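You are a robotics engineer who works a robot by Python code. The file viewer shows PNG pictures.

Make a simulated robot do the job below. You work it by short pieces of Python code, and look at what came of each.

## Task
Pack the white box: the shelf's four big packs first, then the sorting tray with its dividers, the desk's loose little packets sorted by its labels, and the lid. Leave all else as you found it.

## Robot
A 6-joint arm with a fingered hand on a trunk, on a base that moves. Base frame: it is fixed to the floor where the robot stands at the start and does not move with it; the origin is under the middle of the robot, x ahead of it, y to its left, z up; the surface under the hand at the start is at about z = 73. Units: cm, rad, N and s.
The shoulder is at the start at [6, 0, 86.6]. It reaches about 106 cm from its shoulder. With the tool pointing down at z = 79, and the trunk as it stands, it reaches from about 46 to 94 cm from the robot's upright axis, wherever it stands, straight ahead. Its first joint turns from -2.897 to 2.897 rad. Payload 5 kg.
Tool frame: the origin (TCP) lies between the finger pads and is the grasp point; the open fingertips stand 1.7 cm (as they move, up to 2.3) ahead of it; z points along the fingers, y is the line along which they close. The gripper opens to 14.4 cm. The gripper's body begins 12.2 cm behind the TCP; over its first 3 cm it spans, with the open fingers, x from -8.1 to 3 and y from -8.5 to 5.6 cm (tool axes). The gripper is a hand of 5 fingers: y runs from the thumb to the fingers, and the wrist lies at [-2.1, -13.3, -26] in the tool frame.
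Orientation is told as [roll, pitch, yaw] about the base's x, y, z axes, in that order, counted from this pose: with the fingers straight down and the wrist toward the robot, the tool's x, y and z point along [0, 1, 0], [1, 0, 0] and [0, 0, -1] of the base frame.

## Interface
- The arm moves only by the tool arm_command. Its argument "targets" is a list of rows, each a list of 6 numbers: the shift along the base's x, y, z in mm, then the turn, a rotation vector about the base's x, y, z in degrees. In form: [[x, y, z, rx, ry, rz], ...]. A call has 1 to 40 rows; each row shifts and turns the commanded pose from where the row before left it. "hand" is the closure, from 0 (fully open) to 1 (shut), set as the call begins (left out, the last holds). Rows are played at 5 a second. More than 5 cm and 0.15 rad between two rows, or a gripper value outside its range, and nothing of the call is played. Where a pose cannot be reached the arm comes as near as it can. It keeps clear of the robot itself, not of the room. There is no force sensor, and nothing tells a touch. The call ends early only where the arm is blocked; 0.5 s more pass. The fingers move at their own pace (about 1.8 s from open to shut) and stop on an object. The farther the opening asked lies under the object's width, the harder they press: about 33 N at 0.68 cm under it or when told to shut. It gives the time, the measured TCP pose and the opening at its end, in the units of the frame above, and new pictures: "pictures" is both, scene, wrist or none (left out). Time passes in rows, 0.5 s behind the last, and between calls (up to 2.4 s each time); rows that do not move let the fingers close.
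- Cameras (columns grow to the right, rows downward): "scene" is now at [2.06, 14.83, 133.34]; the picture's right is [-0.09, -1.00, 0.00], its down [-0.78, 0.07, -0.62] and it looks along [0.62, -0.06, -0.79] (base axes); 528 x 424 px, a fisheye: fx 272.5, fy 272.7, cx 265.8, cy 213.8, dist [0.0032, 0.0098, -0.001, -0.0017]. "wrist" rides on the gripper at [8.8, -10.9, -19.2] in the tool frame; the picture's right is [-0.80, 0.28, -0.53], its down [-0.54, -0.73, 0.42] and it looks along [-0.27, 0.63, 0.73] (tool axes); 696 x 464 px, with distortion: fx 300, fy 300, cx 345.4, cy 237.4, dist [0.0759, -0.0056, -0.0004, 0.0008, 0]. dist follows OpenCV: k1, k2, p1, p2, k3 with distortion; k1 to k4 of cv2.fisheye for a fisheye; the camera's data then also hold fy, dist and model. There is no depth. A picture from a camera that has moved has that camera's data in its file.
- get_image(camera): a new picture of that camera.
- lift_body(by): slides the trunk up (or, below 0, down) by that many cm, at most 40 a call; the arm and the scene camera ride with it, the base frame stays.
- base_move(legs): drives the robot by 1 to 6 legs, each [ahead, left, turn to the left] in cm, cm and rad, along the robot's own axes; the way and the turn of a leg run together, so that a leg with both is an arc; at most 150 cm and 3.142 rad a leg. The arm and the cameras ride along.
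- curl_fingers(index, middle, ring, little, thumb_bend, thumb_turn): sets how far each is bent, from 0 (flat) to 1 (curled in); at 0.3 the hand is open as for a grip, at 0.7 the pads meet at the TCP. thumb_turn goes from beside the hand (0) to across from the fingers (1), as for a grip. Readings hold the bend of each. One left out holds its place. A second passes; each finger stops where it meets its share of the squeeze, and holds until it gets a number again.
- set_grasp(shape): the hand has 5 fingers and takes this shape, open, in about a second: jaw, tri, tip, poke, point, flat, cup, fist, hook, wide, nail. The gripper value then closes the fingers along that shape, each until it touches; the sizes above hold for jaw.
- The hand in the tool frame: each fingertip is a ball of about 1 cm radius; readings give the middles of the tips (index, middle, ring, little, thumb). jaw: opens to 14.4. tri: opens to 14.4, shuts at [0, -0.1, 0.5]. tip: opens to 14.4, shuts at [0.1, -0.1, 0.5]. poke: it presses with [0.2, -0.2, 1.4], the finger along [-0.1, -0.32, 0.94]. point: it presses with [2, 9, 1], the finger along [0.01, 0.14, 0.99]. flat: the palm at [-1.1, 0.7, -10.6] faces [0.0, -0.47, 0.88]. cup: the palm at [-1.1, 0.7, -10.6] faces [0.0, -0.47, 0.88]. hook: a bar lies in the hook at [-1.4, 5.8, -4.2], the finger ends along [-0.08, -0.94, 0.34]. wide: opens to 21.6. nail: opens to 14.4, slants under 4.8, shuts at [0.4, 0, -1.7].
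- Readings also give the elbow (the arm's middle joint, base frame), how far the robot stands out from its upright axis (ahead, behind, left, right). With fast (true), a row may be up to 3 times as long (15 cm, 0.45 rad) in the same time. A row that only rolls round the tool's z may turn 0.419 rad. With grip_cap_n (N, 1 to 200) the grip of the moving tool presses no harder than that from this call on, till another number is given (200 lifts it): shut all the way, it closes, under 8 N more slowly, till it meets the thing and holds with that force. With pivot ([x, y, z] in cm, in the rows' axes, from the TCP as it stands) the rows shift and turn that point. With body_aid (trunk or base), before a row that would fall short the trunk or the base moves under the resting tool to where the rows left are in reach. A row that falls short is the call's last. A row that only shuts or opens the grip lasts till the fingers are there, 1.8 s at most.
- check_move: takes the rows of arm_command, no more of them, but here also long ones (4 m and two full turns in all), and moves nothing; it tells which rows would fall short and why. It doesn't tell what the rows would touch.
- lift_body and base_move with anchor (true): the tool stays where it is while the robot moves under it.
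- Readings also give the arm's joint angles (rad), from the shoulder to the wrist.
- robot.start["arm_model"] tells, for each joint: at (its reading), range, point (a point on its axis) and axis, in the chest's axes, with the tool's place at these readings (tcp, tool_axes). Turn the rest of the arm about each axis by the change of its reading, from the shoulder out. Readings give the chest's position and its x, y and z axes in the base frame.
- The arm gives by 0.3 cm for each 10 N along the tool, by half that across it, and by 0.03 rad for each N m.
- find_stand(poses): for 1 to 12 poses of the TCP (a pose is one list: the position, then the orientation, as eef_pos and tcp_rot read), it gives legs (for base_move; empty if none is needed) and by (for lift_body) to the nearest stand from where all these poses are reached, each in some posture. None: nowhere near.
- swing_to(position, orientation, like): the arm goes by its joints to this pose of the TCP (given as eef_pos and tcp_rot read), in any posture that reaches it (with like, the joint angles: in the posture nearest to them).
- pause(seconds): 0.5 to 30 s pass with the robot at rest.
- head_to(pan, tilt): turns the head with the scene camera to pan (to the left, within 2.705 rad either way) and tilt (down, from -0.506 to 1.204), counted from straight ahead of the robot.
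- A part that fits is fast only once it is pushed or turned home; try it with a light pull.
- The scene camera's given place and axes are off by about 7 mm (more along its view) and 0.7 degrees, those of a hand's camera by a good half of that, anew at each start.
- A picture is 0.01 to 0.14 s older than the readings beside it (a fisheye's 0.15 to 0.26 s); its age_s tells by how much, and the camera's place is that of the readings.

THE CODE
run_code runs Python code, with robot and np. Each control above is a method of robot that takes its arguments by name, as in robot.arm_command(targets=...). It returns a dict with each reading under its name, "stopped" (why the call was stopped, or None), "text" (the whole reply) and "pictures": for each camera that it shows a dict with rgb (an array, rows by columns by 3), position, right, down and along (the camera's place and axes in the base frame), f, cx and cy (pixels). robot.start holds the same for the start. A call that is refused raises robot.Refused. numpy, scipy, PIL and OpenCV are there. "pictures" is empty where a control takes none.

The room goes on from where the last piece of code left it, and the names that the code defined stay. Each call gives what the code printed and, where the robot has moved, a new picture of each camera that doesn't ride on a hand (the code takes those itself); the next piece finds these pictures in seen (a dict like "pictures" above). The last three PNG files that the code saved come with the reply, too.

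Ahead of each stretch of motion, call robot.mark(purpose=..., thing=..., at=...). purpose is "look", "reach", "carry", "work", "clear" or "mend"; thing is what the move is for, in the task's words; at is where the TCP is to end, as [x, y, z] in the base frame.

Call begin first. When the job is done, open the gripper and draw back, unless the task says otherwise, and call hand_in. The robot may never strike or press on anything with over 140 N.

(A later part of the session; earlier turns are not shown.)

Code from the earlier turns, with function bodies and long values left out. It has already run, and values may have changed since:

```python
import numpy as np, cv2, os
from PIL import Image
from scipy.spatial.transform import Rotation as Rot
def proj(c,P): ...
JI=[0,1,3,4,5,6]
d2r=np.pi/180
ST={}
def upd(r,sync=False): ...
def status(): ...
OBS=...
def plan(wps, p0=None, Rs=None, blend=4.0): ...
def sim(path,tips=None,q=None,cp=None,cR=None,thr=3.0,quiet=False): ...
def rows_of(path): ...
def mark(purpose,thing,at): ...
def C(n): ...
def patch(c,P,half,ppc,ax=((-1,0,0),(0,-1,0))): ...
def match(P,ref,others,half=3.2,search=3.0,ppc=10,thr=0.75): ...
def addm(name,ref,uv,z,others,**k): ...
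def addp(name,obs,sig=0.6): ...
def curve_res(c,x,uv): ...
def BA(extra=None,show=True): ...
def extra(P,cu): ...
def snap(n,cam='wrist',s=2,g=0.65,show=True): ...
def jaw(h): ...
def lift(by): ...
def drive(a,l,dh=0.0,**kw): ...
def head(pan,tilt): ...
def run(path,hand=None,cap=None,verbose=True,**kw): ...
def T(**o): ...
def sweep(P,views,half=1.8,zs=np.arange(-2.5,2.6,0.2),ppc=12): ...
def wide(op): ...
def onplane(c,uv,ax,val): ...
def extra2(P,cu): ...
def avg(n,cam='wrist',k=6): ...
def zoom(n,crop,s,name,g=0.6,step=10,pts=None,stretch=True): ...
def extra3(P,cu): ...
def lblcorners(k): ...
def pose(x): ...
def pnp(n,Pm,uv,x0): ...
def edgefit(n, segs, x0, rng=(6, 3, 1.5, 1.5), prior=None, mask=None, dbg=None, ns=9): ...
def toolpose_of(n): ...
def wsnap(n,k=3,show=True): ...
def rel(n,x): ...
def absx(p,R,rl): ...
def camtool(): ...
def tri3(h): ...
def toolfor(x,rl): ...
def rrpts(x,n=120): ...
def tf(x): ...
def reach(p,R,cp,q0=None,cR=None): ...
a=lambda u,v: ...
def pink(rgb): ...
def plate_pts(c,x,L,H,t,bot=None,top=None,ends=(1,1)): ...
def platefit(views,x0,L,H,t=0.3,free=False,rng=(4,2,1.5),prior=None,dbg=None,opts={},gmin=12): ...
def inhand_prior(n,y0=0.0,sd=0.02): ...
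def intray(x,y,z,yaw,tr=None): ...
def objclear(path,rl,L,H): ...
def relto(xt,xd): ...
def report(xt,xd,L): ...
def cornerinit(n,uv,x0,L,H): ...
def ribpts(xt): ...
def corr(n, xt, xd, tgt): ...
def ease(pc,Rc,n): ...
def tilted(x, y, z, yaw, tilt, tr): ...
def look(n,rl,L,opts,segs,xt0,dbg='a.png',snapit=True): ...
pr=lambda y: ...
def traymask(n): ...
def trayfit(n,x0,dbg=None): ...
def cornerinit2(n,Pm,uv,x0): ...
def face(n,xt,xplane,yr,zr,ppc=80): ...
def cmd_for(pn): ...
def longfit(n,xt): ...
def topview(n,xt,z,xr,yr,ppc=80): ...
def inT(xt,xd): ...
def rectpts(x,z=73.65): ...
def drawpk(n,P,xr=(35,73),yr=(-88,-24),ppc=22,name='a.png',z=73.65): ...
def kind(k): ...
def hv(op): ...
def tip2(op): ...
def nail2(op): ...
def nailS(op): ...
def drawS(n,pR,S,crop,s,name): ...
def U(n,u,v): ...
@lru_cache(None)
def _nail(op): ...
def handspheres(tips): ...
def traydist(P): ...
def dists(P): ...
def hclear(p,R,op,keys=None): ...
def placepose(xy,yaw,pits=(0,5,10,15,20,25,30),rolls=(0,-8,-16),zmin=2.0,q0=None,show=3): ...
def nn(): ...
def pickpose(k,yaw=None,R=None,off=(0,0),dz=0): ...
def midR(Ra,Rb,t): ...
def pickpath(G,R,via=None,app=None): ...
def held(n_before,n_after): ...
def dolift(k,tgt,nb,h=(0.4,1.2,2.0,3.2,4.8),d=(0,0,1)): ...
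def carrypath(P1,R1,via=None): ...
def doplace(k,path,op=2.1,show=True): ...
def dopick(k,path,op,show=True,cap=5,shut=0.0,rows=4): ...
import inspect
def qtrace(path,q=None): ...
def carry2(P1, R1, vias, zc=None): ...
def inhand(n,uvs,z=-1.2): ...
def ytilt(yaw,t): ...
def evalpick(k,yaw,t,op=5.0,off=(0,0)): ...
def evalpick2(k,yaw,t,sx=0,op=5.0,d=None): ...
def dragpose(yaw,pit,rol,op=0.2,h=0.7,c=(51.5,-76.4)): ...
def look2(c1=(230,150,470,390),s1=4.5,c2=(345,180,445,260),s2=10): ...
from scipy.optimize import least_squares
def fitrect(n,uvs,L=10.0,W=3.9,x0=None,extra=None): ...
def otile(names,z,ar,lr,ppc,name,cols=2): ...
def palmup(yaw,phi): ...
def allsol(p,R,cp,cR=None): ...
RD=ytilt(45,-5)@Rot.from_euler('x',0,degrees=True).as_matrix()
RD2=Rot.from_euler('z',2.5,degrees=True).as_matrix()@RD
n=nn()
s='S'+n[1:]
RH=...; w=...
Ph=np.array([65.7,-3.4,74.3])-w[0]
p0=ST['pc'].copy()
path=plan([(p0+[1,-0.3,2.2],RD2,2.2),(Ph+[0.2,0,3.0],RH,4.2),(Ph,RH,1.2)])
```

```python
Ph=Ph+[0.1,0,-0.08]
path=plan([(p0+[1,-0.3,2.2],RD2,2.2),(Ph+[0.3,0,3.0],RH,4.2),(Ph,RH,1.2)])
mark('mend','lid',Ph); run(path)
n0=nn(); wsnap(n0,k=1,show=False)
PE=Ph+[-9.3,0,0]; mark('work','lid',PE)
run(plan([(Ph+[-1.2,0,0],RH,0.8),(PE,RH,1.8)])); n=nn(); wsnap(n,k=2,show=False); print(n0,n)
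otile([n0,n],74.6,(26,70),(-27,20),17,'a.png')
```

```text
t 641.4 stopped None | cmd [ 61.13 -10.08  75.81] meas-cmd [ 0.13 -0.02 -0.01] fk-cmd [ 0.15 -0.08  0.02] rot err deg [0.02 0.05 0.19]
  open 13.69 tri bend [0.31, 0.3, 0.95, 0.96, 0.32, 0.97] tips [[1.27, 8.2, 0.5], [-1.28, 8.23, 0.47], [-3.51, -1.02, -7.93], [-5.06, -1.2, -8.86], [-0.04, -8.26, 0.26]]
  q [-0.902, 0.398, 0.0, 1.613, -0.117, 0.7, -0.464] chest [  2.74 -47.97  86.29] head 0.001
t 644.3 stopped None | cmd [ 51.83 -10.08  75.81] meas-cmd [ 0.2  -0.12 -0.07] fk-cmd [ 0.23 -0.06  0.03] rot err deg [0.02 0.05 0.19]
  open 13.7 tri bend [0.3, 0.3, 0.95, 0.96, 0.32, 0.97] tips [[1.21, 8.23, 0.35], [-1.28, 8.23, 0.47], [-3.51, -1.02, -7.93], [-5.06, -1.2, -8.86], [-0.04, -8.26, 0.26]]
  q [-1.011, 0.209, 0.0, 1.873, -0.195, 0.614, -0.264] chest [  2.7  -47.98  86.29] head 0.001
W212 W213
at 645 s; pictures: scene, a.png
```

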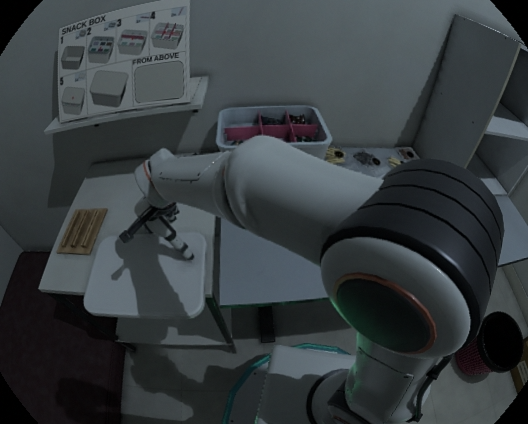

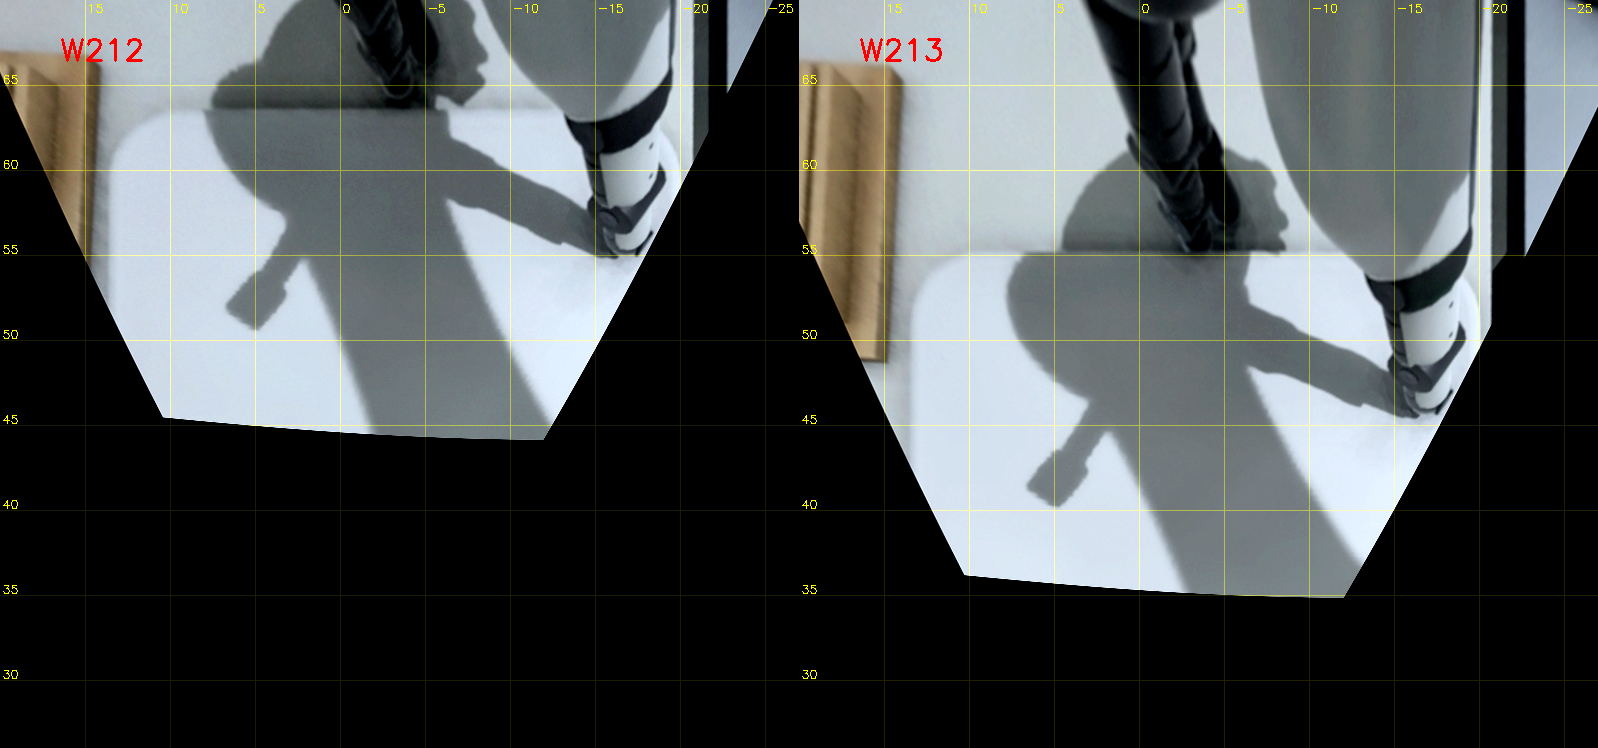

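```python
LF,LCn=30.8,-3.4   # lid front edge, centre l
def pinchpose(yaw,phi=18,depth=2.9):
    R=palmup(yaw,phi); lat=-np.tan(np.radians(yaw))*(12.3-depth)
    fm=np.array([LF+depth,LCn+lat,74.6-0.25-1.0])      # middle between the two finger balls
    return fm-R@np.array([-0.05,1.05,0.55]),R
def lidrel(G,R):
    return R.T@(np.array([LF+12.3,LCn,74.6])-G),R.T
def tool_for_lid(c,RL,relp,relR):
    R=RL@relR.T; return np.array(c)-R@relp,R
for cz in (86.3,78,72):
  cp=np.array([2.7,-48,cz])
  for yaw in (-10,-20):
    G,R=pinchpose(yaw); rp,rR=lidrel(G,R)
    q=np.array(sorted(allsol(G,R,cp),key=lambda s:-s[4])[0]); q=np.r_[q[:2],0,q[2:]]
    keys=[((43.1,-3.4,77),0),((56,-8,92),0),((64,-24,96),0),((70,-38,96),3),((77.1,-40.2,93),5)]
    ws=[]
    for c,tl in keys:
        p_,R_=tool_for_lid(c,Rot.from_euler('y',-tl,degrees=True).as_matrix(),rp,rR); ws.append((p_,R_,3.5))
    print('chest',cz,'yaw',yaw,'q0',q[JI]); sim(plan(ws,p0=G,Rs=R),tri3(0.97),q=q,cp=cp)
```

```text
chest 86.3 yaw -10 q0 [-1.93  0.76  1.73 -1.72  1.74 -1.17]
rows 21 ikerr 0.00 qend [-0.84  0.02  2.38 -2.36  0.97 -0.88] margin [0.93 1.3  0.12 0.5  1.11 1.58] maxdq 0.12 min|q6| 0.97
   close: [((0.3, 20), ('tray', 'tip1')), ((0.4, 20), ('box', 'tip1')), ((0.7, 20), ('tray', 'tip0')), ((0.8, 20), ('box', 'tip0')), ((0.8, 20), ('tray', 'f1')), ((1.1, 20), ('box', 'f1')), ((1.2, 20), ('tray', 'f0')), ((1.5, 20), ('box', 'f0')), ((1.9, 20), ('box', 'tip4')), ((2.1, 2), ('cart', 'f1'))]
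chest 86.3 yaw -20 q0 [-1.89  0.9   1.46 -1.7   1.93 -1.34]
rows 21 ikerr 0.00 qend [-0.96  0.15  2.22 -2.13  1.18 -1.06] margin [0.97 1.16 0.28 0.73 0.92 1.45] maxdq 0.08 min|q6| 1.18
   close: [((0.1, 20), ('tray', 'tip1')), ((0.2, 20), ('box', 'tip1')), ((0.6, 20), ('tray', 'f1')), ((0.8, 20), ('box', 'f1')), ((0.9, 20), ('tray', 'tip0')), ((1.0, 20), ('box', 'tip0')), ((1.4, 20), ('tray', 'f0')), ((1.7, 20), ('box', 'f0')), ((1.8, 2), ('cart', 'f1')), ((1.9, 20), ('box', 'tip4'))]
chest 78 yaw -10 q0 [-1.93  0.6   1.74 -1.74  1.82 -1.33]
rows 21 ikerr 0.00 qend [-0.84 -0.14  2.3  -2.11  0.85 -1.16] margin [0.93 1.16 0.22 0.75 1.04 1.37] maxdq 0.12 min|q6| 0.85
   close: [((0.3, 20), ('tray', 'tip1')), ((0.4, 20), ('box', 'tip1')), ((0.7, 20), ('tray', 'tip0')), ((0.8, 20), ('box', 'tip0')), ((0.8, 20), ('tray', 'f1')), ((1.1, 20), ('box', 'f1')), ((1.2, 20), ('tray', 'f0')), ((1.5, 20), ('box', 'f0')), ((1.9, 20), ('box', 'tip4')), ((2.1, 2), ('cart', 'f1'))]
chest 78 yaw -20 q0 [-1.89  0.76  1.48 -1.75  2.02 -1.5 ]
rows 21 ikerr 0.00 qend [-0.96  0.01  2.15 -1.97  1.13 -1.31] margin [0.97 1.3  0.38 0.89 0.83 1.24] maxdq 0.08 min|q6| 1.13
   close: [((0.1, 20), ('tray', 'tip1')), ((0.2, 20), ('box', 'tip1')), ((0.6, 20), ('tray', 'f1')), ((0.8, 20), ('box', 'f1')), ((0.9, 20), ('tray', 'tip0')), ((1.0, 20), ('box', 'tip0')), ((1.4, 20), ('tray', 'f0')), ((1.7, 20), ('box', 'f0')), ((1.8, 2), ('cart', 'f1')), ((1.9, 20), ('box', 'tip4'))]
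chest 72 yaw -10 q0 [-1.93  0.51  1.73 -1.76  1.88 -1.47]
rows 21 ikerr 0.00 qend [-0.84 -0.21  2.21 -1.91  0.81 -1.39] margin [0.93 1.11 0.33 0.95 0.97 1.21] maxdq 0.11 min|q6| 0.81
   close: [((0.3, 20), ('tray', 'tip1')), ((0.4, 20), ('box', 'tip1')), ((0.7, 20), ('tray', 'tip0')), ((0.8, 20), ('box', 'tip0')), ((0.8, 20), ('tray', 'f1')), ((1.1, 20), ('box', 'f1')), ((1.2, 20), ('tray', 'f0')), ((1.5, 20), ('box', 'f0')), ((1.9, 20), ('box', 'tip4')), ((2.1, 2), ('cart', 'f1'))]
chest 72 yaw -20 q0 [-1.89  0.67  1.46 -1.8   2.09 -1.63]
rows 21 ikerr 0.00 qend [-0.96 -0.07  2.07 -1.87  1.12 -1.49] margin [0.97 1.29 0.48 0.99 0.75 1.09] maxdq 0.09 min|q6| 1.12
   close: [((0.1, 20), ('tray', 'tip1')), ((0.2, 20), ('box', 'tip1')), ((0.6, 20), ('tray', 'f1')), ((0.8, 20), ('box', 'f1')), ((0.9, 20), ('tray', 'tip0')), ((1.0, 20), ('box', 'tip0')), ((1.4, 20), ('tray', 'f0')), ((1.7, 20), ('box', 'f0')), ((1.8, 2), ('cart', 'f1')), ((1.9, 20), ('box', 'tip4'))]
at 645 s; pictures: none, as the robot has not moved
```

```python
G,RP=pinchpose(-12); print(G)
OBS['lid']=((30.8,55.4),(-20.1,13.4),(72.95,74.6))
p0,R0_=ST['pc'].copy(),ST['Rc']
pre=G+[-6.0,0,-0.1]
print(np.degrees(Rot.from_matrix(RP@R0_.T).as_rotvec()))
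path=plan([(p0+[0.3,0,3.5],R0_,3.0),((41,-7,85),midR(R0_,RP,0.3),4.2),((28,-3,83),midR(R0_,RP,0.72),4.2),(pre+[-1.5,0,1.5],RP,4.2),(pre,RP,2.0)])
sim(path,tri3(hv(6.5)),thr=4); sim(path[:10],tri3(0.0),thr=4); qtrace(path)
r=robot.check_move(targets=rows_of(path)); print(r['text'][:600])
```

```text
[32.86 -1.27 74.18]
[-110.51  -31.04   79.61]
rows 23 ikerr 0.00 qend [-2.02  0.8   1.65 -1.67  1.86 -1.22] margin [0.83 1.25 0.69 1.19 0.96 1.76] maxdq 0.13 min|q6| 0.61
   close: [((-0.1, 0), ('lid', 'tip0')), ((0.2, 0), ('lid', 'tip1')), ((1.0, 0), ('lid', 'f0')), ((1.2, 0), ('lid', 'tip4')), ((1.4, 0), ('lid', 'f1')), ((1.6, 0), ('cart', 'tip0')), ((1.8, 0), ('cart', 'tip1')), ((2.7, 0), ('cart', 'f0')), ((2.8, 0), ('lid', 'th')), ((2.9, 0), ('cart', 'tip4'))]
rows 10 ikerr 0.00 qend [-1.58  0.32  1.59 -1.06  1.51 -0.57] margin [1.28 1.64 0.69 1.8  1.36 2.43] maxdq 0.13 min|q6| 0.61
   close: [((0.3, 0), ('lid', 'tip0')), ((1.2, 0), ('cart', 'tip0')), ((1.2, 0), ('lid', 'f0')), ((1.4, 0), ('cart', 'tip1')), ((1.8, 0), ('lid', 'tip4')), ((2.1, 0), ('lid', 'tip1')), ((2.6, 0), ('cart', 'f0')), ((2.7, 0), ('lid', 'f1')), ((2.8, 0), ('cart', 'f1')), ((3.2, 0), ('lid', 'th'))]
0 [ 51.9 -10.1  76.7] [-1.01  0.2   1.87 -0.21  0.63 -0.26] 0.0
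1 [ 51.7 -10.   78.5] [-1.03  0.18  1.84 -0.25  0.7  -0.27] 0.0
2 [50.4 -9.6 80.1] [-1.08  0.17  1.8  -0.35  0.8  -0.27] 0.0
3 [48.5 -9.1 81.2] [-1.15  0.17  1.77 -0.49  0.9  -0.27] 0.0
4 [46.5 -8.5 82.2] [-1.23  0.18  1.73 -0.61  1.02 -0.3 ] 0.0
5 [44.5 -8.  83.2] [-1.3   0.19  1.7  -0.71  1.13 -0.34] 0.0
6 [42.6 -7.4 84.2] [-1.38  0.22  1.66 -0.81  1.24 -0.4 ] 0.0
7 [40.7 -6.9 84.7] [-1.45  0.24  1.63 -0.9   1.35 -0.46] 0.0
8 [39.  -6.4 84.7] [-1.52  0.28  1.61 -0.99  1.43 -0.51] 0.0
9 [37.4 -5.9 84.4] [-1.58  0.32  1.59 -1.06  1.51 -0.57] 0.0
10 [35.7 -5.4 84.2] [-1.64  0.36  1.58 -1.14  1.58 -0.64] 0.0
11 [34.1 -4.9 83.9] [-1.7   0.4   1.56 -1.21  1.65 -0.71] 0.0
12 [32.4 -4.4 83.7] [-1.76  0.44  1.55 -1.27  1.72 -0.78] 0.0
13 [30.8 -3.9 83.4] [-1.81  0.48  1.54 -1.34  1.78 -0.86] 0.0
14 [29.2 -3.4 83.1] [-1.87  0.53  1.54 -1.4   1.84 -0.94] 0.0
15 [28.  -2.9 82.4] [-1.91  0.57  1.54 -1.45  1.88 -1.01] 0.0
16 [27.3 -2.6 81.2] [-1.94  0.61  1.56 -1.5   1.89 -1.07] 0.0
17 [26.8 -2.2 79.7] [-1.97  0.66  1.58 -1.55  1.9  -1.12] 0.0
18 [26.3 -1.9 78.3] [-2.    0.7   1.6  -1.59  1.9  -1.17] 0.0
19 [25.8 -1.6 76.9] [-2.03  0.74  1.62 -1.63  1.91 -1.21] 0.0
20 [25.9 -1.4 75.5] [-2.04  0.78  1.64 -1.66  1.89 -1.24] 0.0
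21 [26.5 -1.3 74.5] [-2.03  0.8   1.65 -1.67  1.88 -1.23] 0.0
22 [26.9 -1.3 74.1] [-2.02  0.8   1.65 -1.67  1.86 -1.22] 0.0
would fall short: row 15, 16, 17, 18, 19, 20, 21 (row 15: the arm would meet the robot's body; short by 1.6 cm and 0.122 rad; another posture of the arm reaches the last pose; with body_aid the robot looks for a place from which the rows are in reach)
fingertips at the last pose, as now bent (base frame): [[29.3, 5.4, 66.3], [29.2, 7.9, 66.4], [18.2, 9.3, 72.5], [17.2, 10.9, 72.5], [24.0, 6.2, 82.0]]
at 647 s; pictures: scene
```

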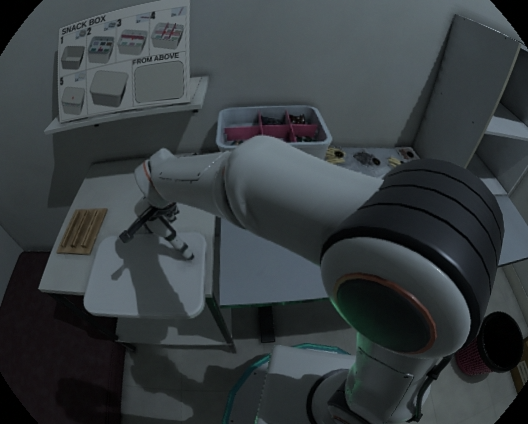

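```python
dh=0.5; Rt=Rot.from_euler('z',dh).as_matrix(); cp=ST['cp']; cR2=Rt@ST['cR']
pl=p0+[0.3,0,5.0]; ql=sim(plan([(pl,R0_,3.0)]),tri3(0.0),quiet=True)
p1=cp+Rt@(pl-cp); R1_=Rt@R0_; print(p1)
path=plan([((25,4,82),midR(R1_,RP,0.5),4.2),(pre+[-1.5,0.3,1.5],RP,4.2),(pre,RP,2.0)],p0=p1,Rs=R1_)
q=sim(path,tri3(hv(6.5)),thr=5,q=ql,cR=cR2); sim(path[:8],tri3(0.0),thr=5,q=ql,cR=cR2)
rp,rR=lidrel(G,RP); ws=[(G,RP,2)]
for c,tl in keys:
    p_,R_=tool_for_lid(c,Rot.from_euler('y',-tl,degrees=True).as_matrix(),rp,rR); ws.append((p_,R_,3.5))
sim(plan(ws,p0=pre,Rs=RP),tri3(0.97),q=q,cR=cR2)
```

```text
[27.91  8.98 80.81]
rows 19 ikerr 0.00 qend [-1.54  0.75  1.76 -1.65  1.84 -1.16] margin [1.31 1.31 0.76 1.21 1.   1.82] maxdq 0.12 min|q6| 0.75
   close: [((2.3, 17), ('lid', 'tip1')), ((2.7, 18), ('lid', 'tip0')), ((3.7, 17), ('lid', 'f1')), ((4.1, 18), ('lid', 'f0'))]
rows 8 ikerr 0.00 qend [-1.31  0.42  1.49 -0.97  1.53 -0.75] margin [1.55 1.63 0.76 1.89 1.33 2.25] maxdq 0.12 min|q6| 0.75
   close: [((2.8, 4), ('lid', 'tip1')), ((4.1, 3), ('lid', 'tip0')), ((4.1, 5), ('lid', 'f1'))]
rows 24 ikerr 0.00 qend [-0.29  0.01  2.4  -2.37  0.97 -0.87] margin [1.33 1.27 0.09 0.49 1.03 1.59] maxdq 0.12 min|q6| 0.97
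   close: [((-1.9, 5), ('lid', 'f0')), ((-1.9, 5), ('lid', 'f1')), ((-1.9, 5), ('lid', 'f2')), ((-1.6, 3), ('lid', 'tip0')), ((-1.6, 3), ('lid', 'tip1')), ((-1.6, 5), ('lid', 'f3')), ((-0.5, 6), ('lid', 'palm')), ((-0.1, 2), ('lid', 'tip4')), ((0.2, 23), ('tray', 'tip1')), ((0.3, 23), ('box', 'tip1'))]
at 647 s; pictures: none, as the robot has not moved
```

```python
mark('reach','lid',G)
run([(p0+[0.4,0,0.8],R0_),(p0+[0.5,0,2.6],R0_),(p0+[0.4,0,4.3],R0_),(pl,R0_)],verbose=False)
r=robot.base_move(legs=[[0,0,0.5]]); upd(r,True); status()
p1,R1_=ST['pc'].copy(),ST['Rc']
path=plan([((25,4,82),midR(R1_,RP,0.5),4.2),(pre+[-1.5,0.3,1.5],RP,4.2),(pre,RP,2.0)])
sim(path,tri3(hv(6.5)),thr=5)
r=robot.check_move(targets=rows_of(path+plan([(G,RP,2)],p0=pre,Rs=RP))); print(r['text'][:600])
s='S'+nn()[1:]; snap(s,'scene',show=True); print(s)
```

```text
t 649.9 stopped None | cmd [27.9   9.2  80.84] meas-cmd [-0.   -0.   -0.04] fk-cmd [0.   0.   0.04] rot err deg [-0.02  0.07 -0.03]
  open 13.7 tri bend [0.3, 0.3, 0.95, 0.96, 0.32, 0.97] tips [[1.21, 8.23, 0.35], [-1.28, 8.23, 0.47], [-3.51, -1.02, -7.93], [-5.06, -1.2, -8.86], [-0.04, -8.26, 0.26]]
  q [-1.009, 0.164, 0.0, 1.799, -0.232, 0.752, -0.309] chest [  2.55 -47.85  86.25] head 0.499
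rows 19 ikerr 0.00 qend [-1.53  0.75  1.77 -1.65  1.83 -1.16] margin [1.32 1.31 0.77 1.21 1.   1.82] maxdq 0.12 min|q6| 0.75
   close: [((2.3, 17), ('lid', 'tip1')), ((2.7, 18), ('lid', 'tip0')), ((3.7, 17), ('lid', 'f1')), ((4.1, 18), ('lid', 'f0'))]
every row is in reach
fingertips at the last pose, as now bent (base frame): [[34.9, 7.0, 66.4], [34.8, 9.5, 66.4], [23.8, 10.9, 72.6], [22.8, 12.5, 72.5], [29.6, 7.8, 82.0]]
S214
at 650 s; pictures: scene, S214.png
```

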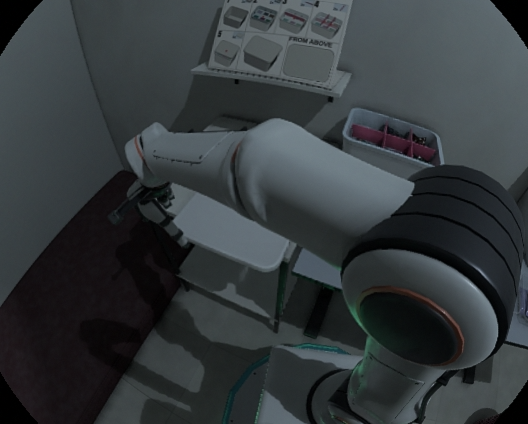

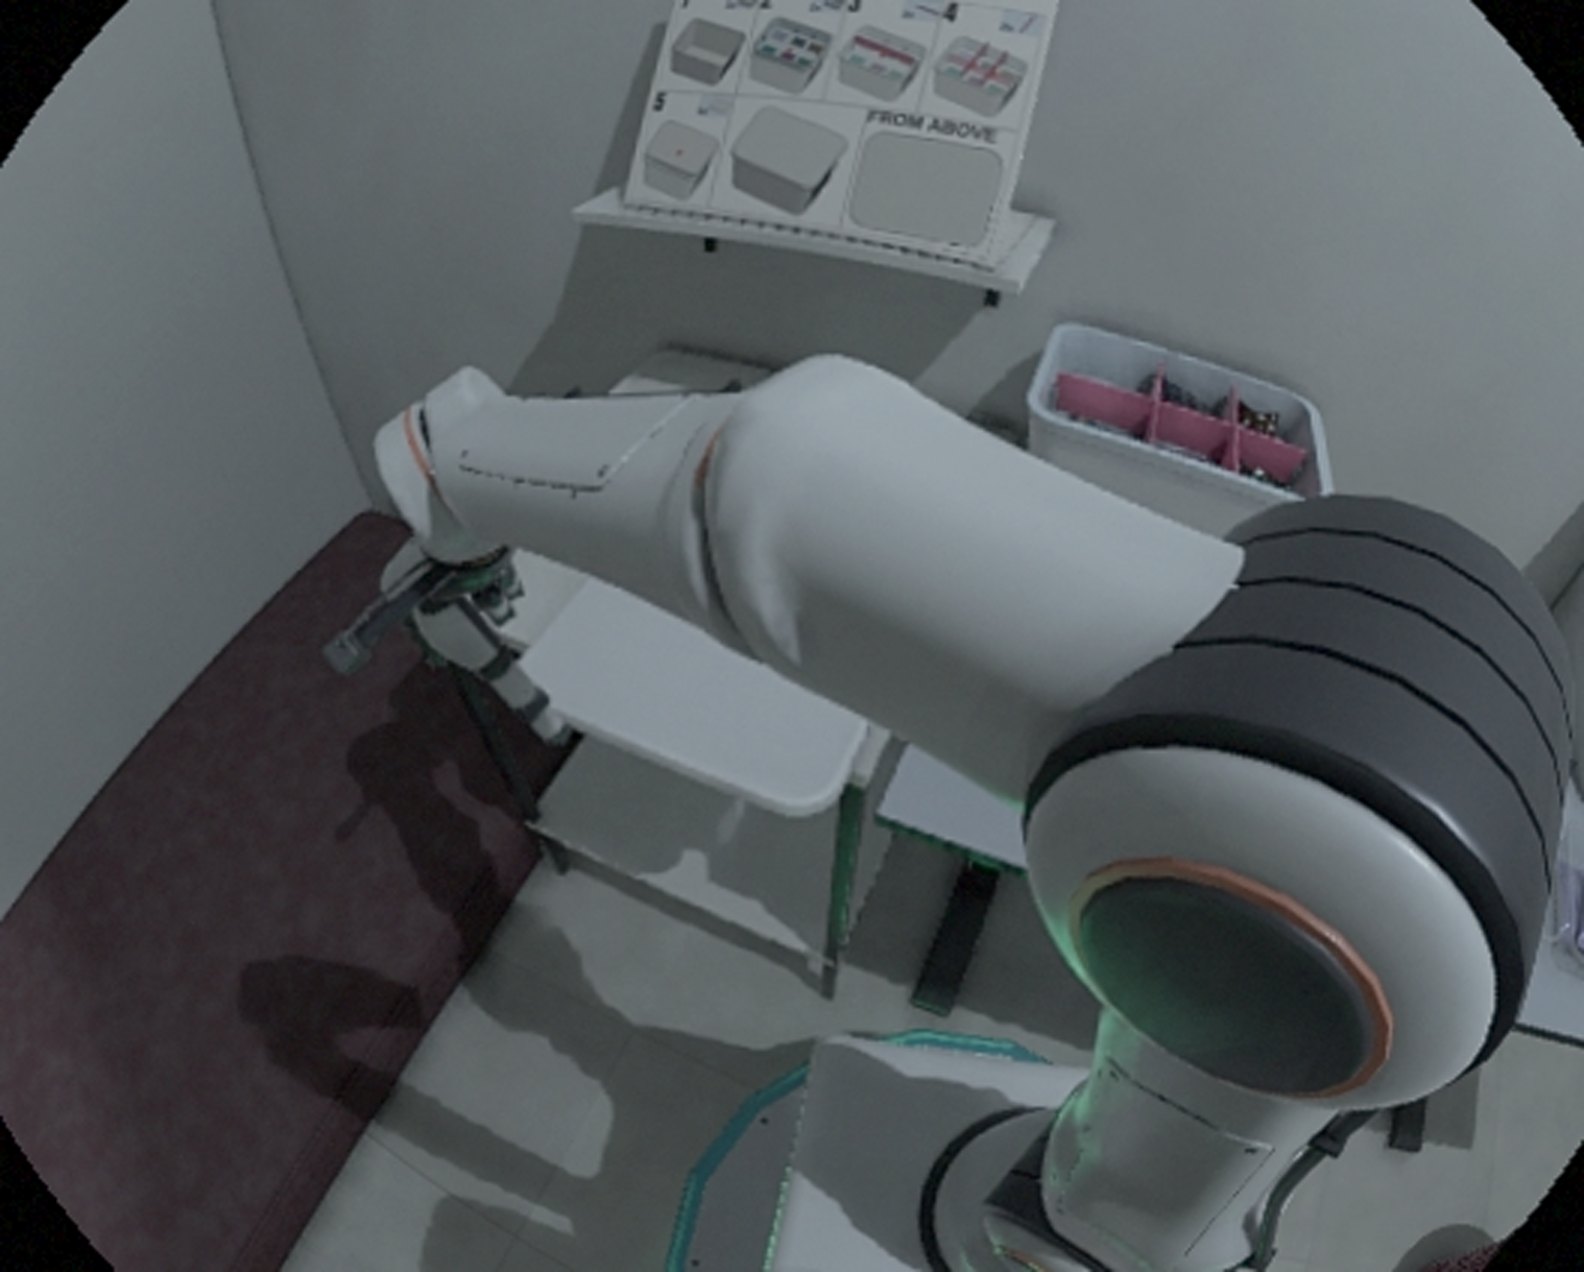

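```python
run(path,hand=hv(6.5),cap=12); n=nn(); wsnap(n,k=2); print(n)
s='S'+n[1:]; snap(s,'scene',show=False); zoom(s,(90,160,320,330),5,'a.png')
```

```text
t 656.7 stopped None | cmd [26.86 -1.27 74.08] meas-cmd [ 0.14 -0.05 -0.07] fk-cmd [ 0.05 -0.06 -0.06] rot err deg [0.07 0.01 0.22]
  open 6.54 tri bend [0.52, 0.52, 0.95, 0.96, 0.52, 1.0] tips [[1.12, 4.31, 0.56], [-1.27, 4.2, 0.49], [-3.62, -1.0, -7.81], [-5.2, -1.28, -8.64], [-0.01, -4.36, 0.43]]
  q [-1.531, 0.744, 0.0, 1.77, -1.651, 1.829, -1.152] chest [  2.51 -47.81  86.25] head 0.498
W215
at 657 s; pictures: scene, W215.png, a.png
```

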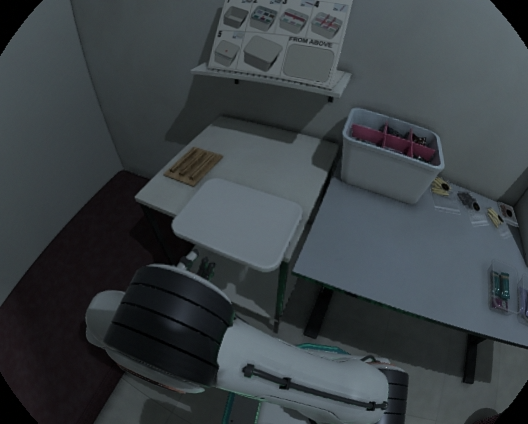

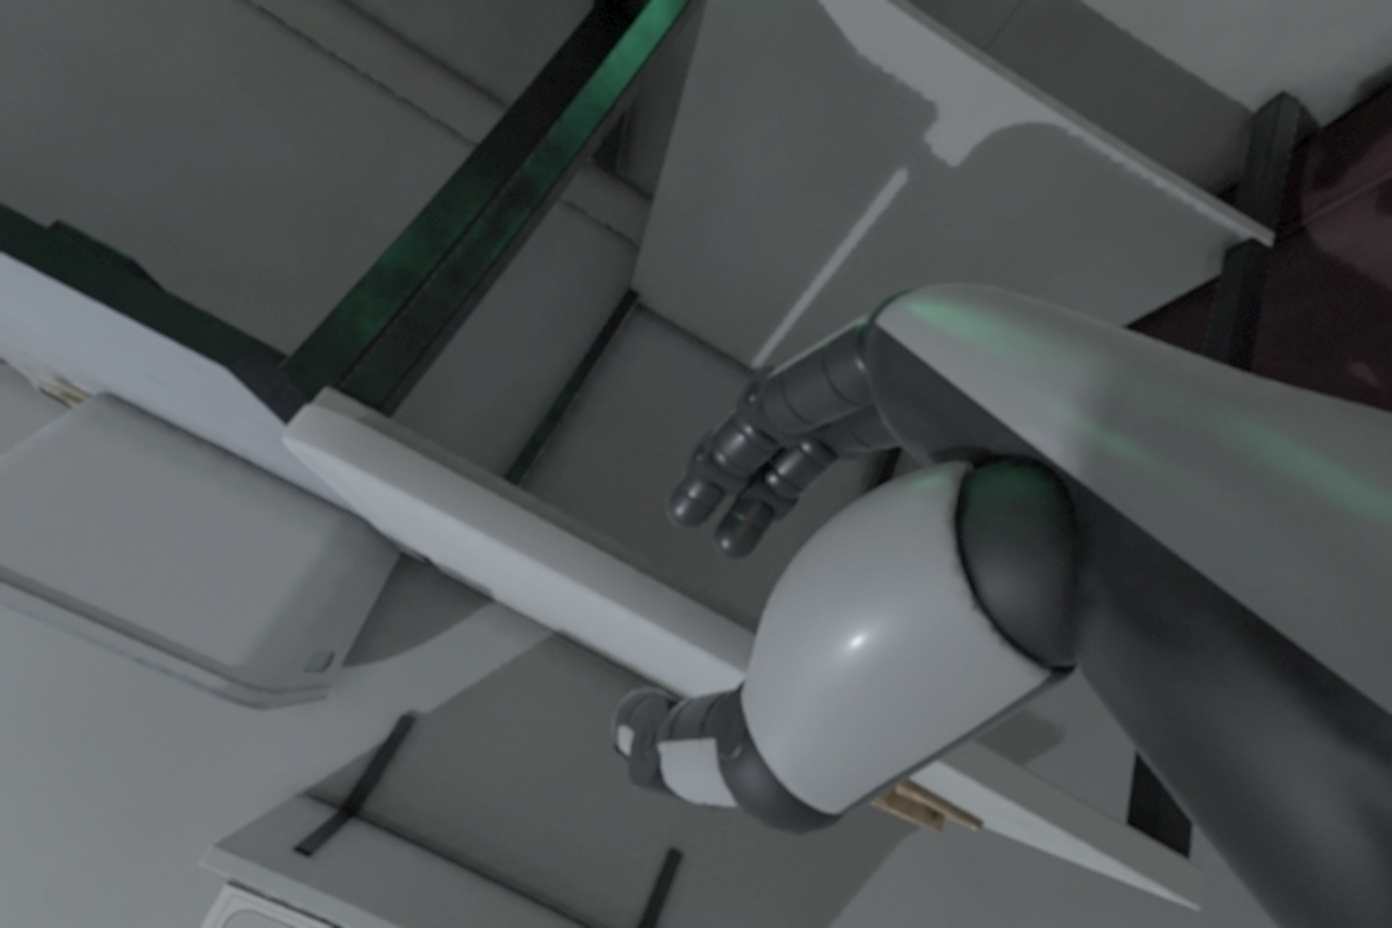

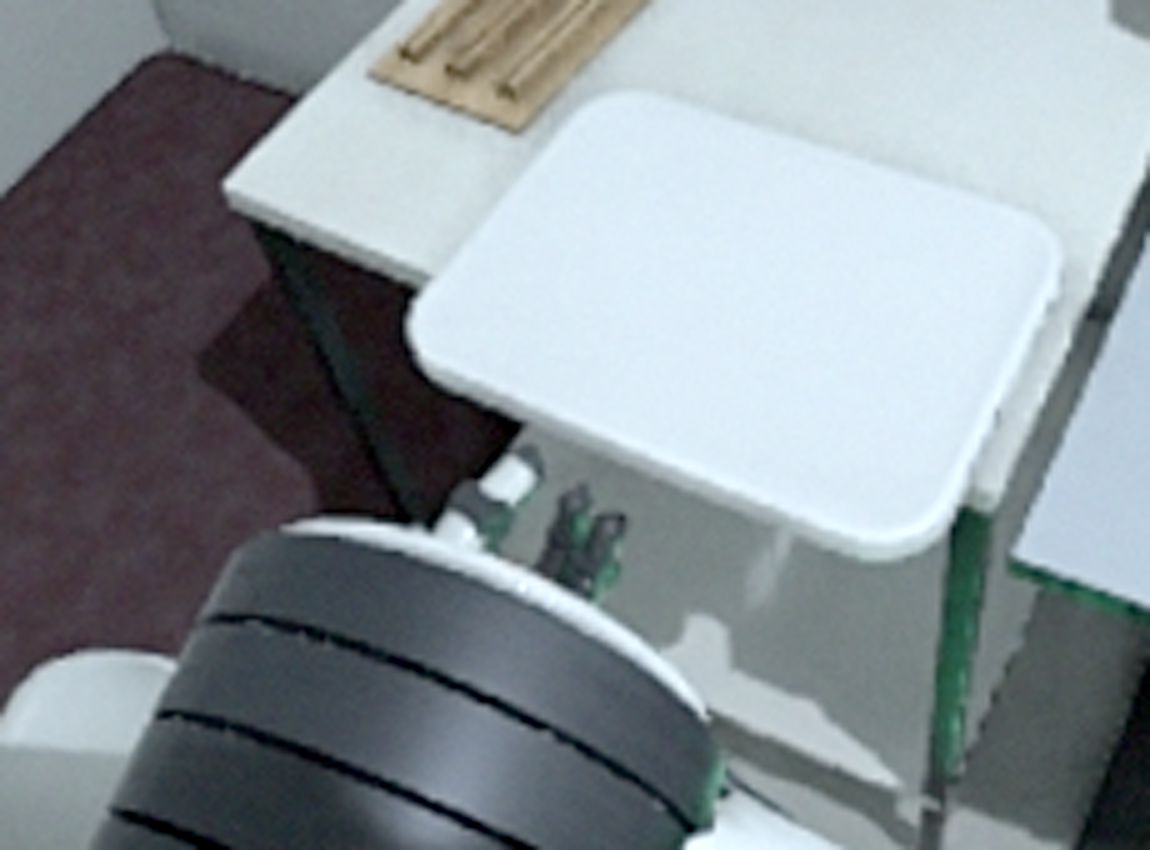

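```python
def perim(ha,hl,rad,step=0.9):
    P=[];Nn=[]
    def side(A,B,nv):
        A,B=np.array(A,float),np.array(B,float); k_=int(np.linalg.norm(B-A)/step)
        for t in (np.arange(k_)+0.5)/k_: P.append(A+(B-A)*t); Nn.append(nv)
    cs=[(1,1,0),(-1,1,90),(-1,-1,180),(1,-1,270)]
    for i,(sa,sl,t0) in enumerate(cs):
        c=np.array([sa*(ha-rad),sl*(hl-rad)])
        for t in (np.arange(6)+0.5)*15+t0: nv=np.array([np.cos(t*d2r),np.sin(t*d2r)]); P.append(c+rad*nv); Nn.append(nv)
        nv=np.array([np.cos((t0+90)*d2r),np.sin((t0+90)*d2r)]); s2=cs[(i+1)%4]; c2=np.array([s2[0]*(ha-rad),s2[1]*(hl-rad)])
        k_=(26 if i%2 else 17); A=c+rad*nv; B=c2+rad*nv
        k_=26 if abs(nv[0])>0.5 else 17
        for t in (np.arange(k_)+0.5)/k_: P.append(A+(B-A)*t); Nn.append(nv)
    return np.array(P),np.array(Nn)
def lidrings(H=1.62,rf=0.55): return [(0,-H)]+[(rf*(1-np.cos(t)),-rf+rf*np.sin(t)) for t in np.radians([0,22,45,67,90])]
def silpts(c,x,dims,rings,sel=None):
    P,Nn=perim(*dims); p,R=pose(x); Tn=np.c_[-Nn[:,1],Nn[:,0]]
    def pr(d,z,dt=0): return proj(c,p+np.c_[P-d*Nn+dt*Tn,np.full(len(P),z)]@R.T)
    u0=pr(0,0); t=pr(0,0,0.1)-u0; t/=np.linalg.norm(t,axis=1)[:,None]; nn_=np.c_[-t[:,1],t[:,0]]
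    sg=np.sign(((pr(-0.1,0)-u0)*nn_).sum(1)); nn_=nn_*sg[:,None]
    U=np.array([pr(d,z) for d,z in rings]); j=(U*nn_[None]).sum(2).argmax(0) if sel is None else sel
    return U[j,np.arange(len(P))],nn_,t,j,P,Nn
def silfit(n,x0,dims,rings,prior=None,fitdims=False,rng=(3,1.5,1.0,1.0),use=None,dbg=None,gmin=5,crop=None,sc=8):
    c=C(n); im=cv2.GaussianBlur(c['rgb'].astype(np.float32),(0,0),0.5); h,w=im.shape[:2]
    v=np.r_[x0,dims].astype(float); nv=9 if fitdims else 6
    for R_ in rng:
        u,nn_,t,j,P,Nn=silpts(c,v[:6],v[6:],rings)
        ss=np.arange(-R_-1,R_+1.01,0.25); Q=(u[:,None]+ss[None,:,None]*nn_[:,None]).astype(np.float32)
        I=sum(cv2.remap(im,(Q[...,0]+k_*t[:,None,0]).astype(np.float32),(Q[...,1]+k_*t[:,None,1]).astype(np.float32),cv2.INTER_LINEAR) for k_ in(-1,0,1))/3
        G_=np.linalg.norm(I[:,8:]-I[:,:-8],axis=2); sg=ss[4:-4]; jj=G_.argmax(1); g=G_.max(1)
        Wt=np.maximum(G_-0.7*g[:,None],0)*(np.abs(sg[None]-sg[jj][:,None])<1.6); off=(Wt*sg).sum(1)/np.maximum(Wt.sum(1),1e-9)
        ok=(g>gmin)&(jj>0)&(jj<G_.shape[1]-1)&(u[:,0]>3)&(u[:,0]<w-4)&(u[:,1]>3)&(u[:,1]<h-4)
        if use is not None: ok&=use(P,Nn,u)
        E=u+off[:,None]*nn_
        def f(y):
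            vv=v.copy(); vv[:nv]=y; uu=silpts(c,vv[:6],vv[6:],rings,j)[0]; r_=((uu-E)*nn_).sum(1)[ok]/0.3
            return np.r_[r_,prior(vv)] if prior else r_
        s=least_squares(f,v[:nv],loss='cauchy',f_scale=1.5); v[:nv]=s.x
    res=s.fun[:ok.sum()]*0.3
    if dbg:
        u=silpts(c,v[:6],v[6:],rings)[0]
        if crop is None: crop=(max(0,int(u[:,0].min())-10),max(0,int(u[:,1].min())-10),min(w,int(u[:,0].max())+10),min(h,int(u[:,1].max())+10))
        zoom(n,crop,sc,dbg,pts=u[ok])
    return v,int((np.abs(res)<0.5).sum()),int(ok.sum()),round(float(np.median(np.abs(res))),2)
avg('S215',cam='scene',k=6)
pr=lambda v:np.array([(v[2]-74.58)/0.01,v[3]/0.02,v[4]/0.02])
out=silfit('S215',[43.1,-3.4,74.58,0,0,0],[12.35,16.75,4.2],lidrings(),prior=pr,fitdims=True,dbg='a.png'); print(out)
pr2=lambda v:np.array([(v[2]-91.55)/0.01,v[3]/0.02,v[4]/0.02])
out2=silfit('S215',[81.38,-40.2,91.55,0,0,-0.4],[11.9,16.25,4.0],[(0,0)],prior=pr2,fitdims=True,dbg='b.png',sc=10); print(out2)
```

```text
(array([43.39, -3.09, 74.58,  0.  , -0.  , -0.22, 12.31, 16.55,  3.76]), 95, 97, 0.11)
(array([ 82.07, -40.24,  91.55,   0.  ,   0.  ,   0.2 ,  11.35,  16.41,   4.32]), 103, 104, 0.08)
at 657 s; pictures: a.png, b.png
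```

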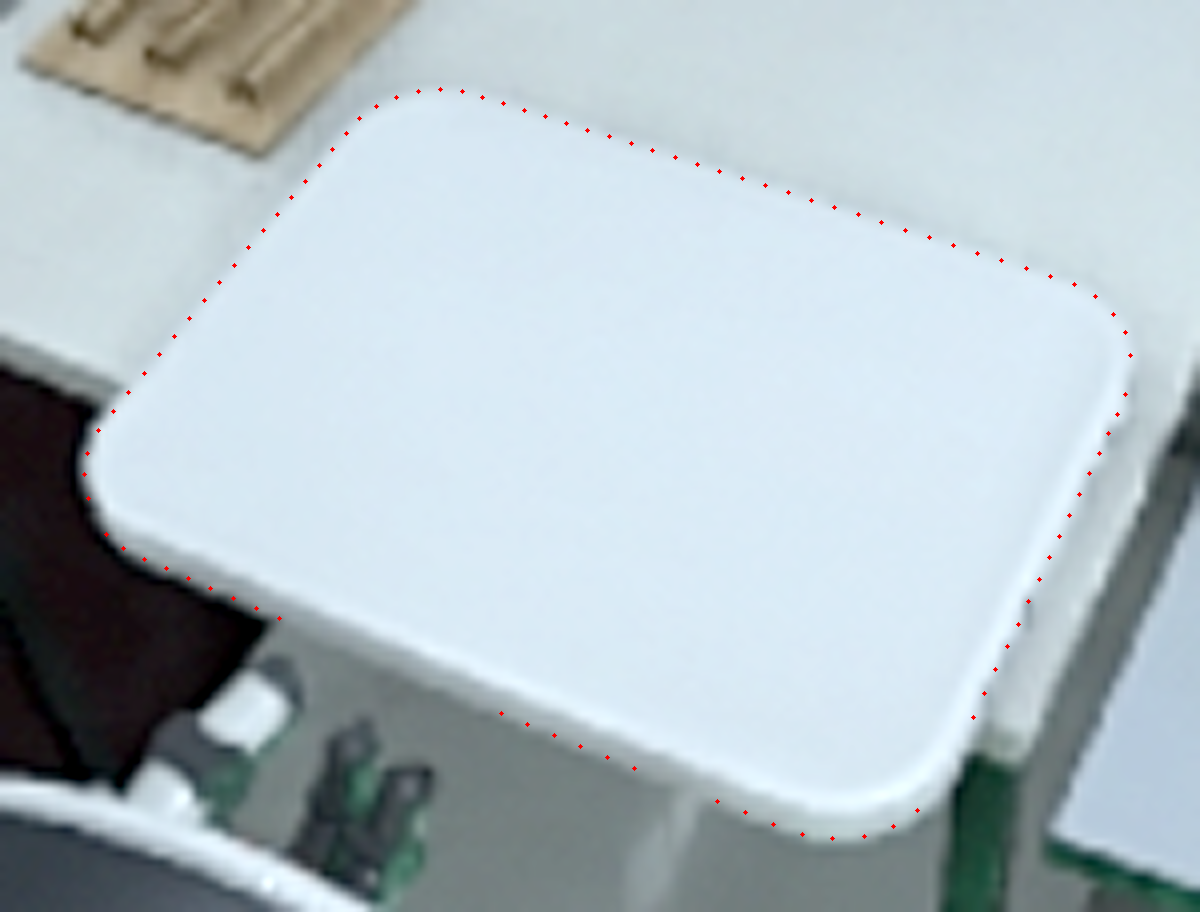

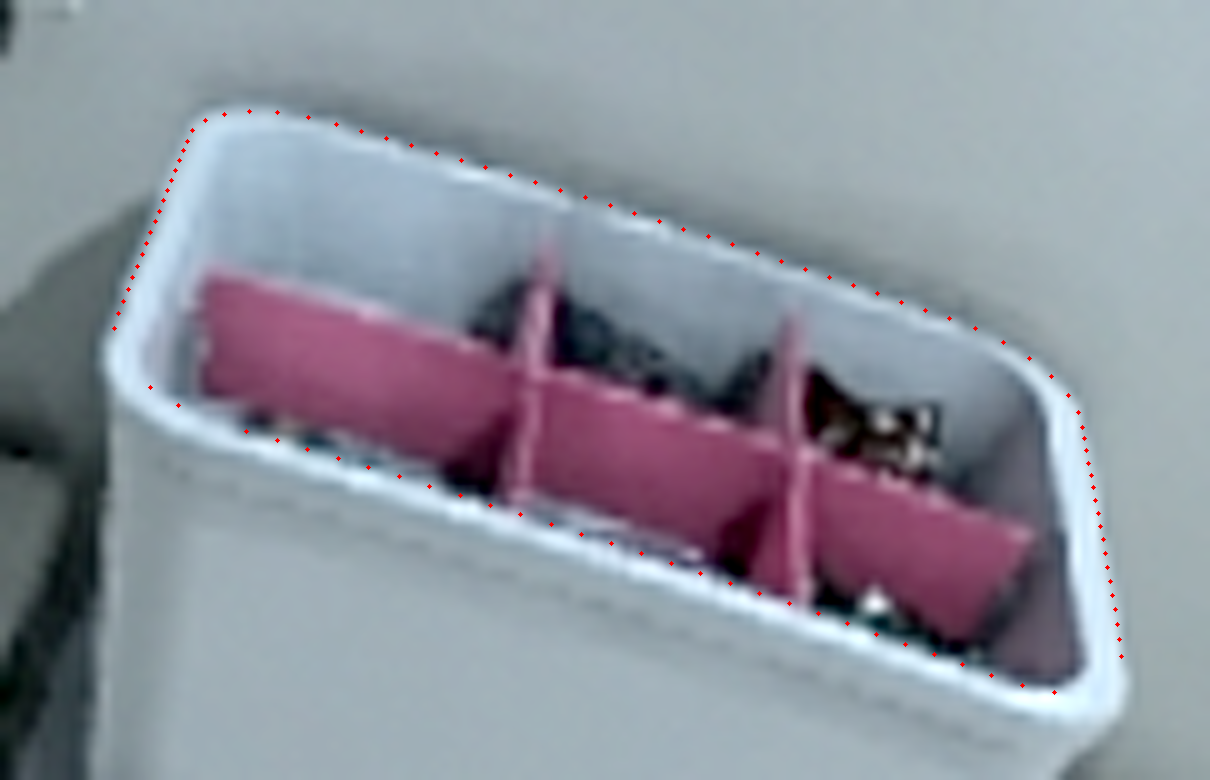

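```python
wsnap('W216',k=6,show=False)
im=zoom('W216',(0,250,200,380),7,None); Image.fromarray(np.ascontiguousarray(im[::-1,::-1])).save('a.png')
im=zoom('W216',(130,180,400,360),5,None); Image.fromarray(np.ascontiguousarray(im[::-1,::-1])).save('b.png')
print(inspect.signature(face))
```

```text
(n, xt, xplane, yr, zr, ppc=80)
at 657 s; pictures: a.png, b.png
```

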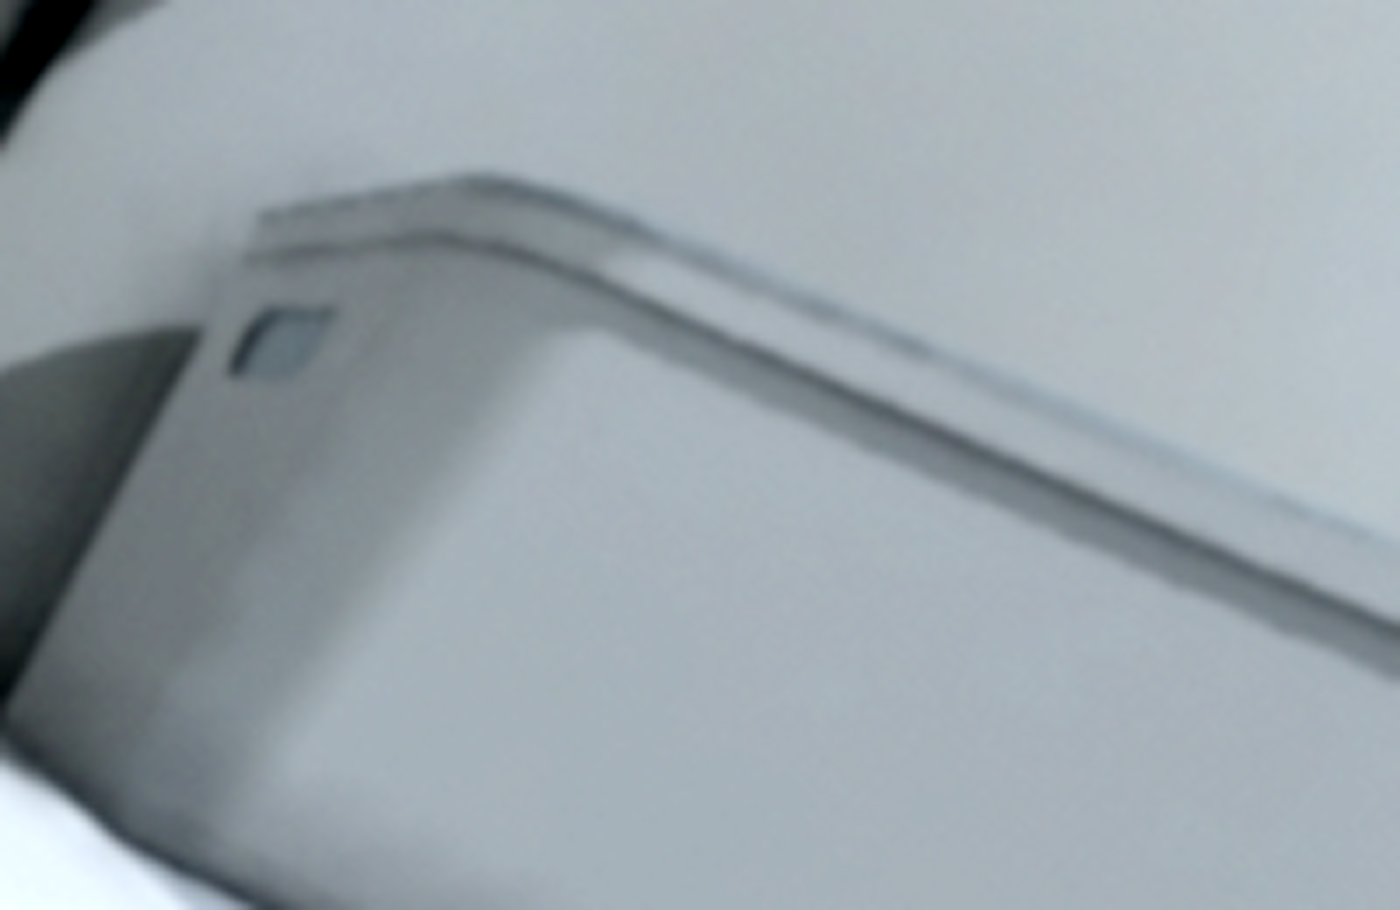

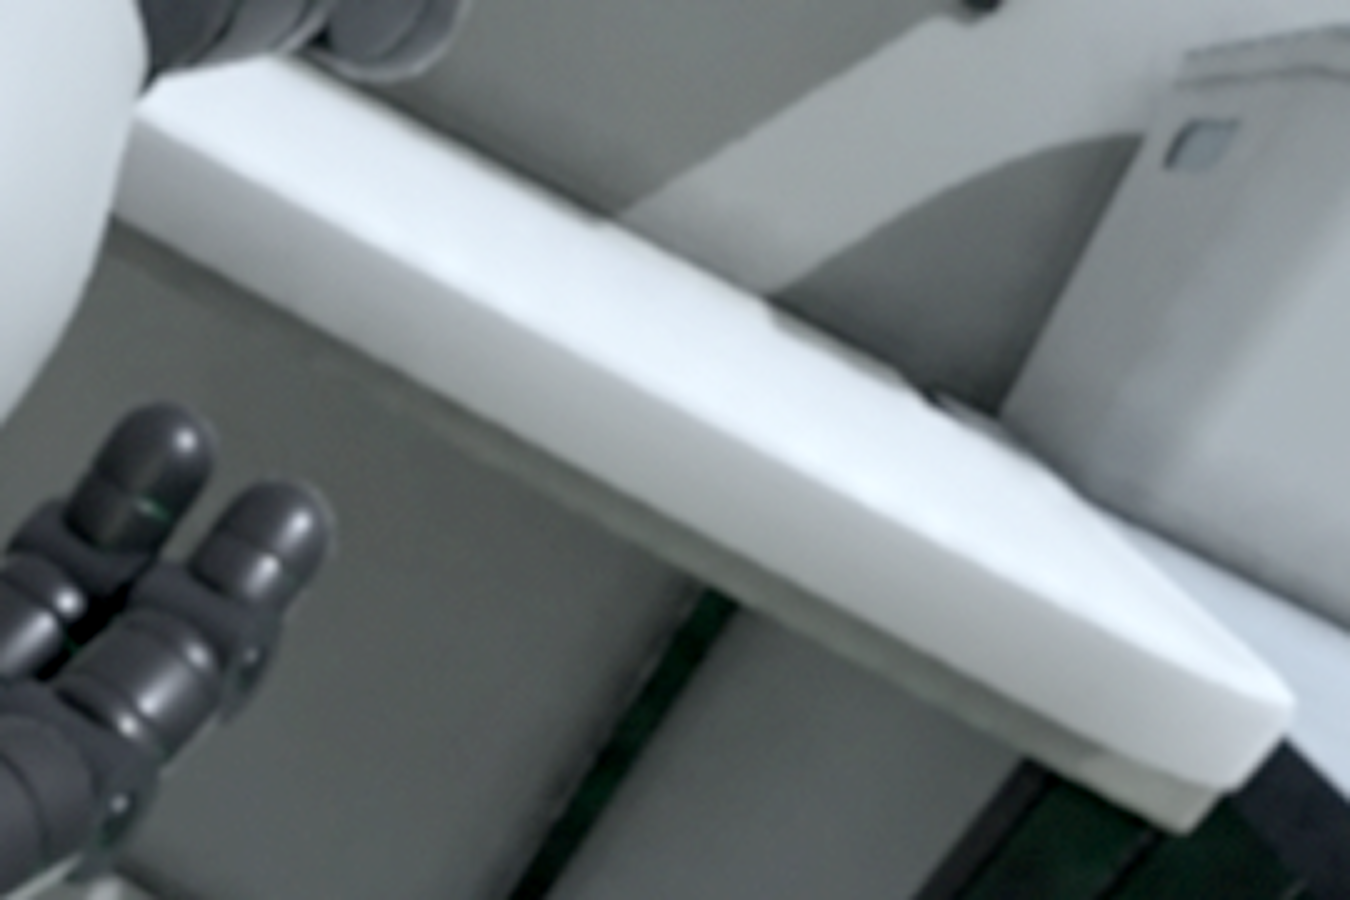

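```python
LD=[12.3,16.53,3.8]
hm=np.ones((464,696),np.uint8); cv2.fillPoly(hm,[np.array([(372,330),(400,270),(470,225),(696,200),(696,464),(400,464),(300,400),(300,340),(340,335)],np.int32)],0)
def usew(P,Nn,u): 
    return hm[np.clip(u[:,1],0,463).astype(int),np.clip(u[:,0],0,695).astype(int)]>0
for H_ in (1.5,1.62,1.75):
    pr=lambda v:np.array([v[3]/0.1,v[4]/0.1,(v[0]-43.3)/0.5,(v[5]+0.2)/0.3])
    print(H_,silfit('W216',[43.3,-3.2,74.58,0,0,-0.2],LD,lidrings(H=H_),prior=pr,rng=(5,3,1.5,1.5),use=usew,dbg='a.png',crop=(120,180,420,380),sc=4))
```

```text
code273:19: RuntimeWarning: invalid value encountered in divide
  u0=pr(0,0); t=pr(0,0,0.1)-u0; t/=np.linalg.norm(t,axis=1)[:,None]; nn_=np.c_[-t[:,1],t[:,0]]
1.5 (array([42.85, -3.49, 74.88, -0.14, -1.59,  0.17, 12.3 , 16.53,  3.8 ]), 34, 44, 0.1)
1.62 (array([39.8 , -2.01, 75.34, -0.17, -0.29, -0.24, 12.3 , 16.53,  3.8 ]), 44, 54, 0.09)
1.75 (array([41.4 , -2.78, 75.18, -0.11, -0.4 , -0.  , 12.3 , 16.53,  3.8 ]), 48, 56, 0.13)
at 657 s; pictures: a.png
```

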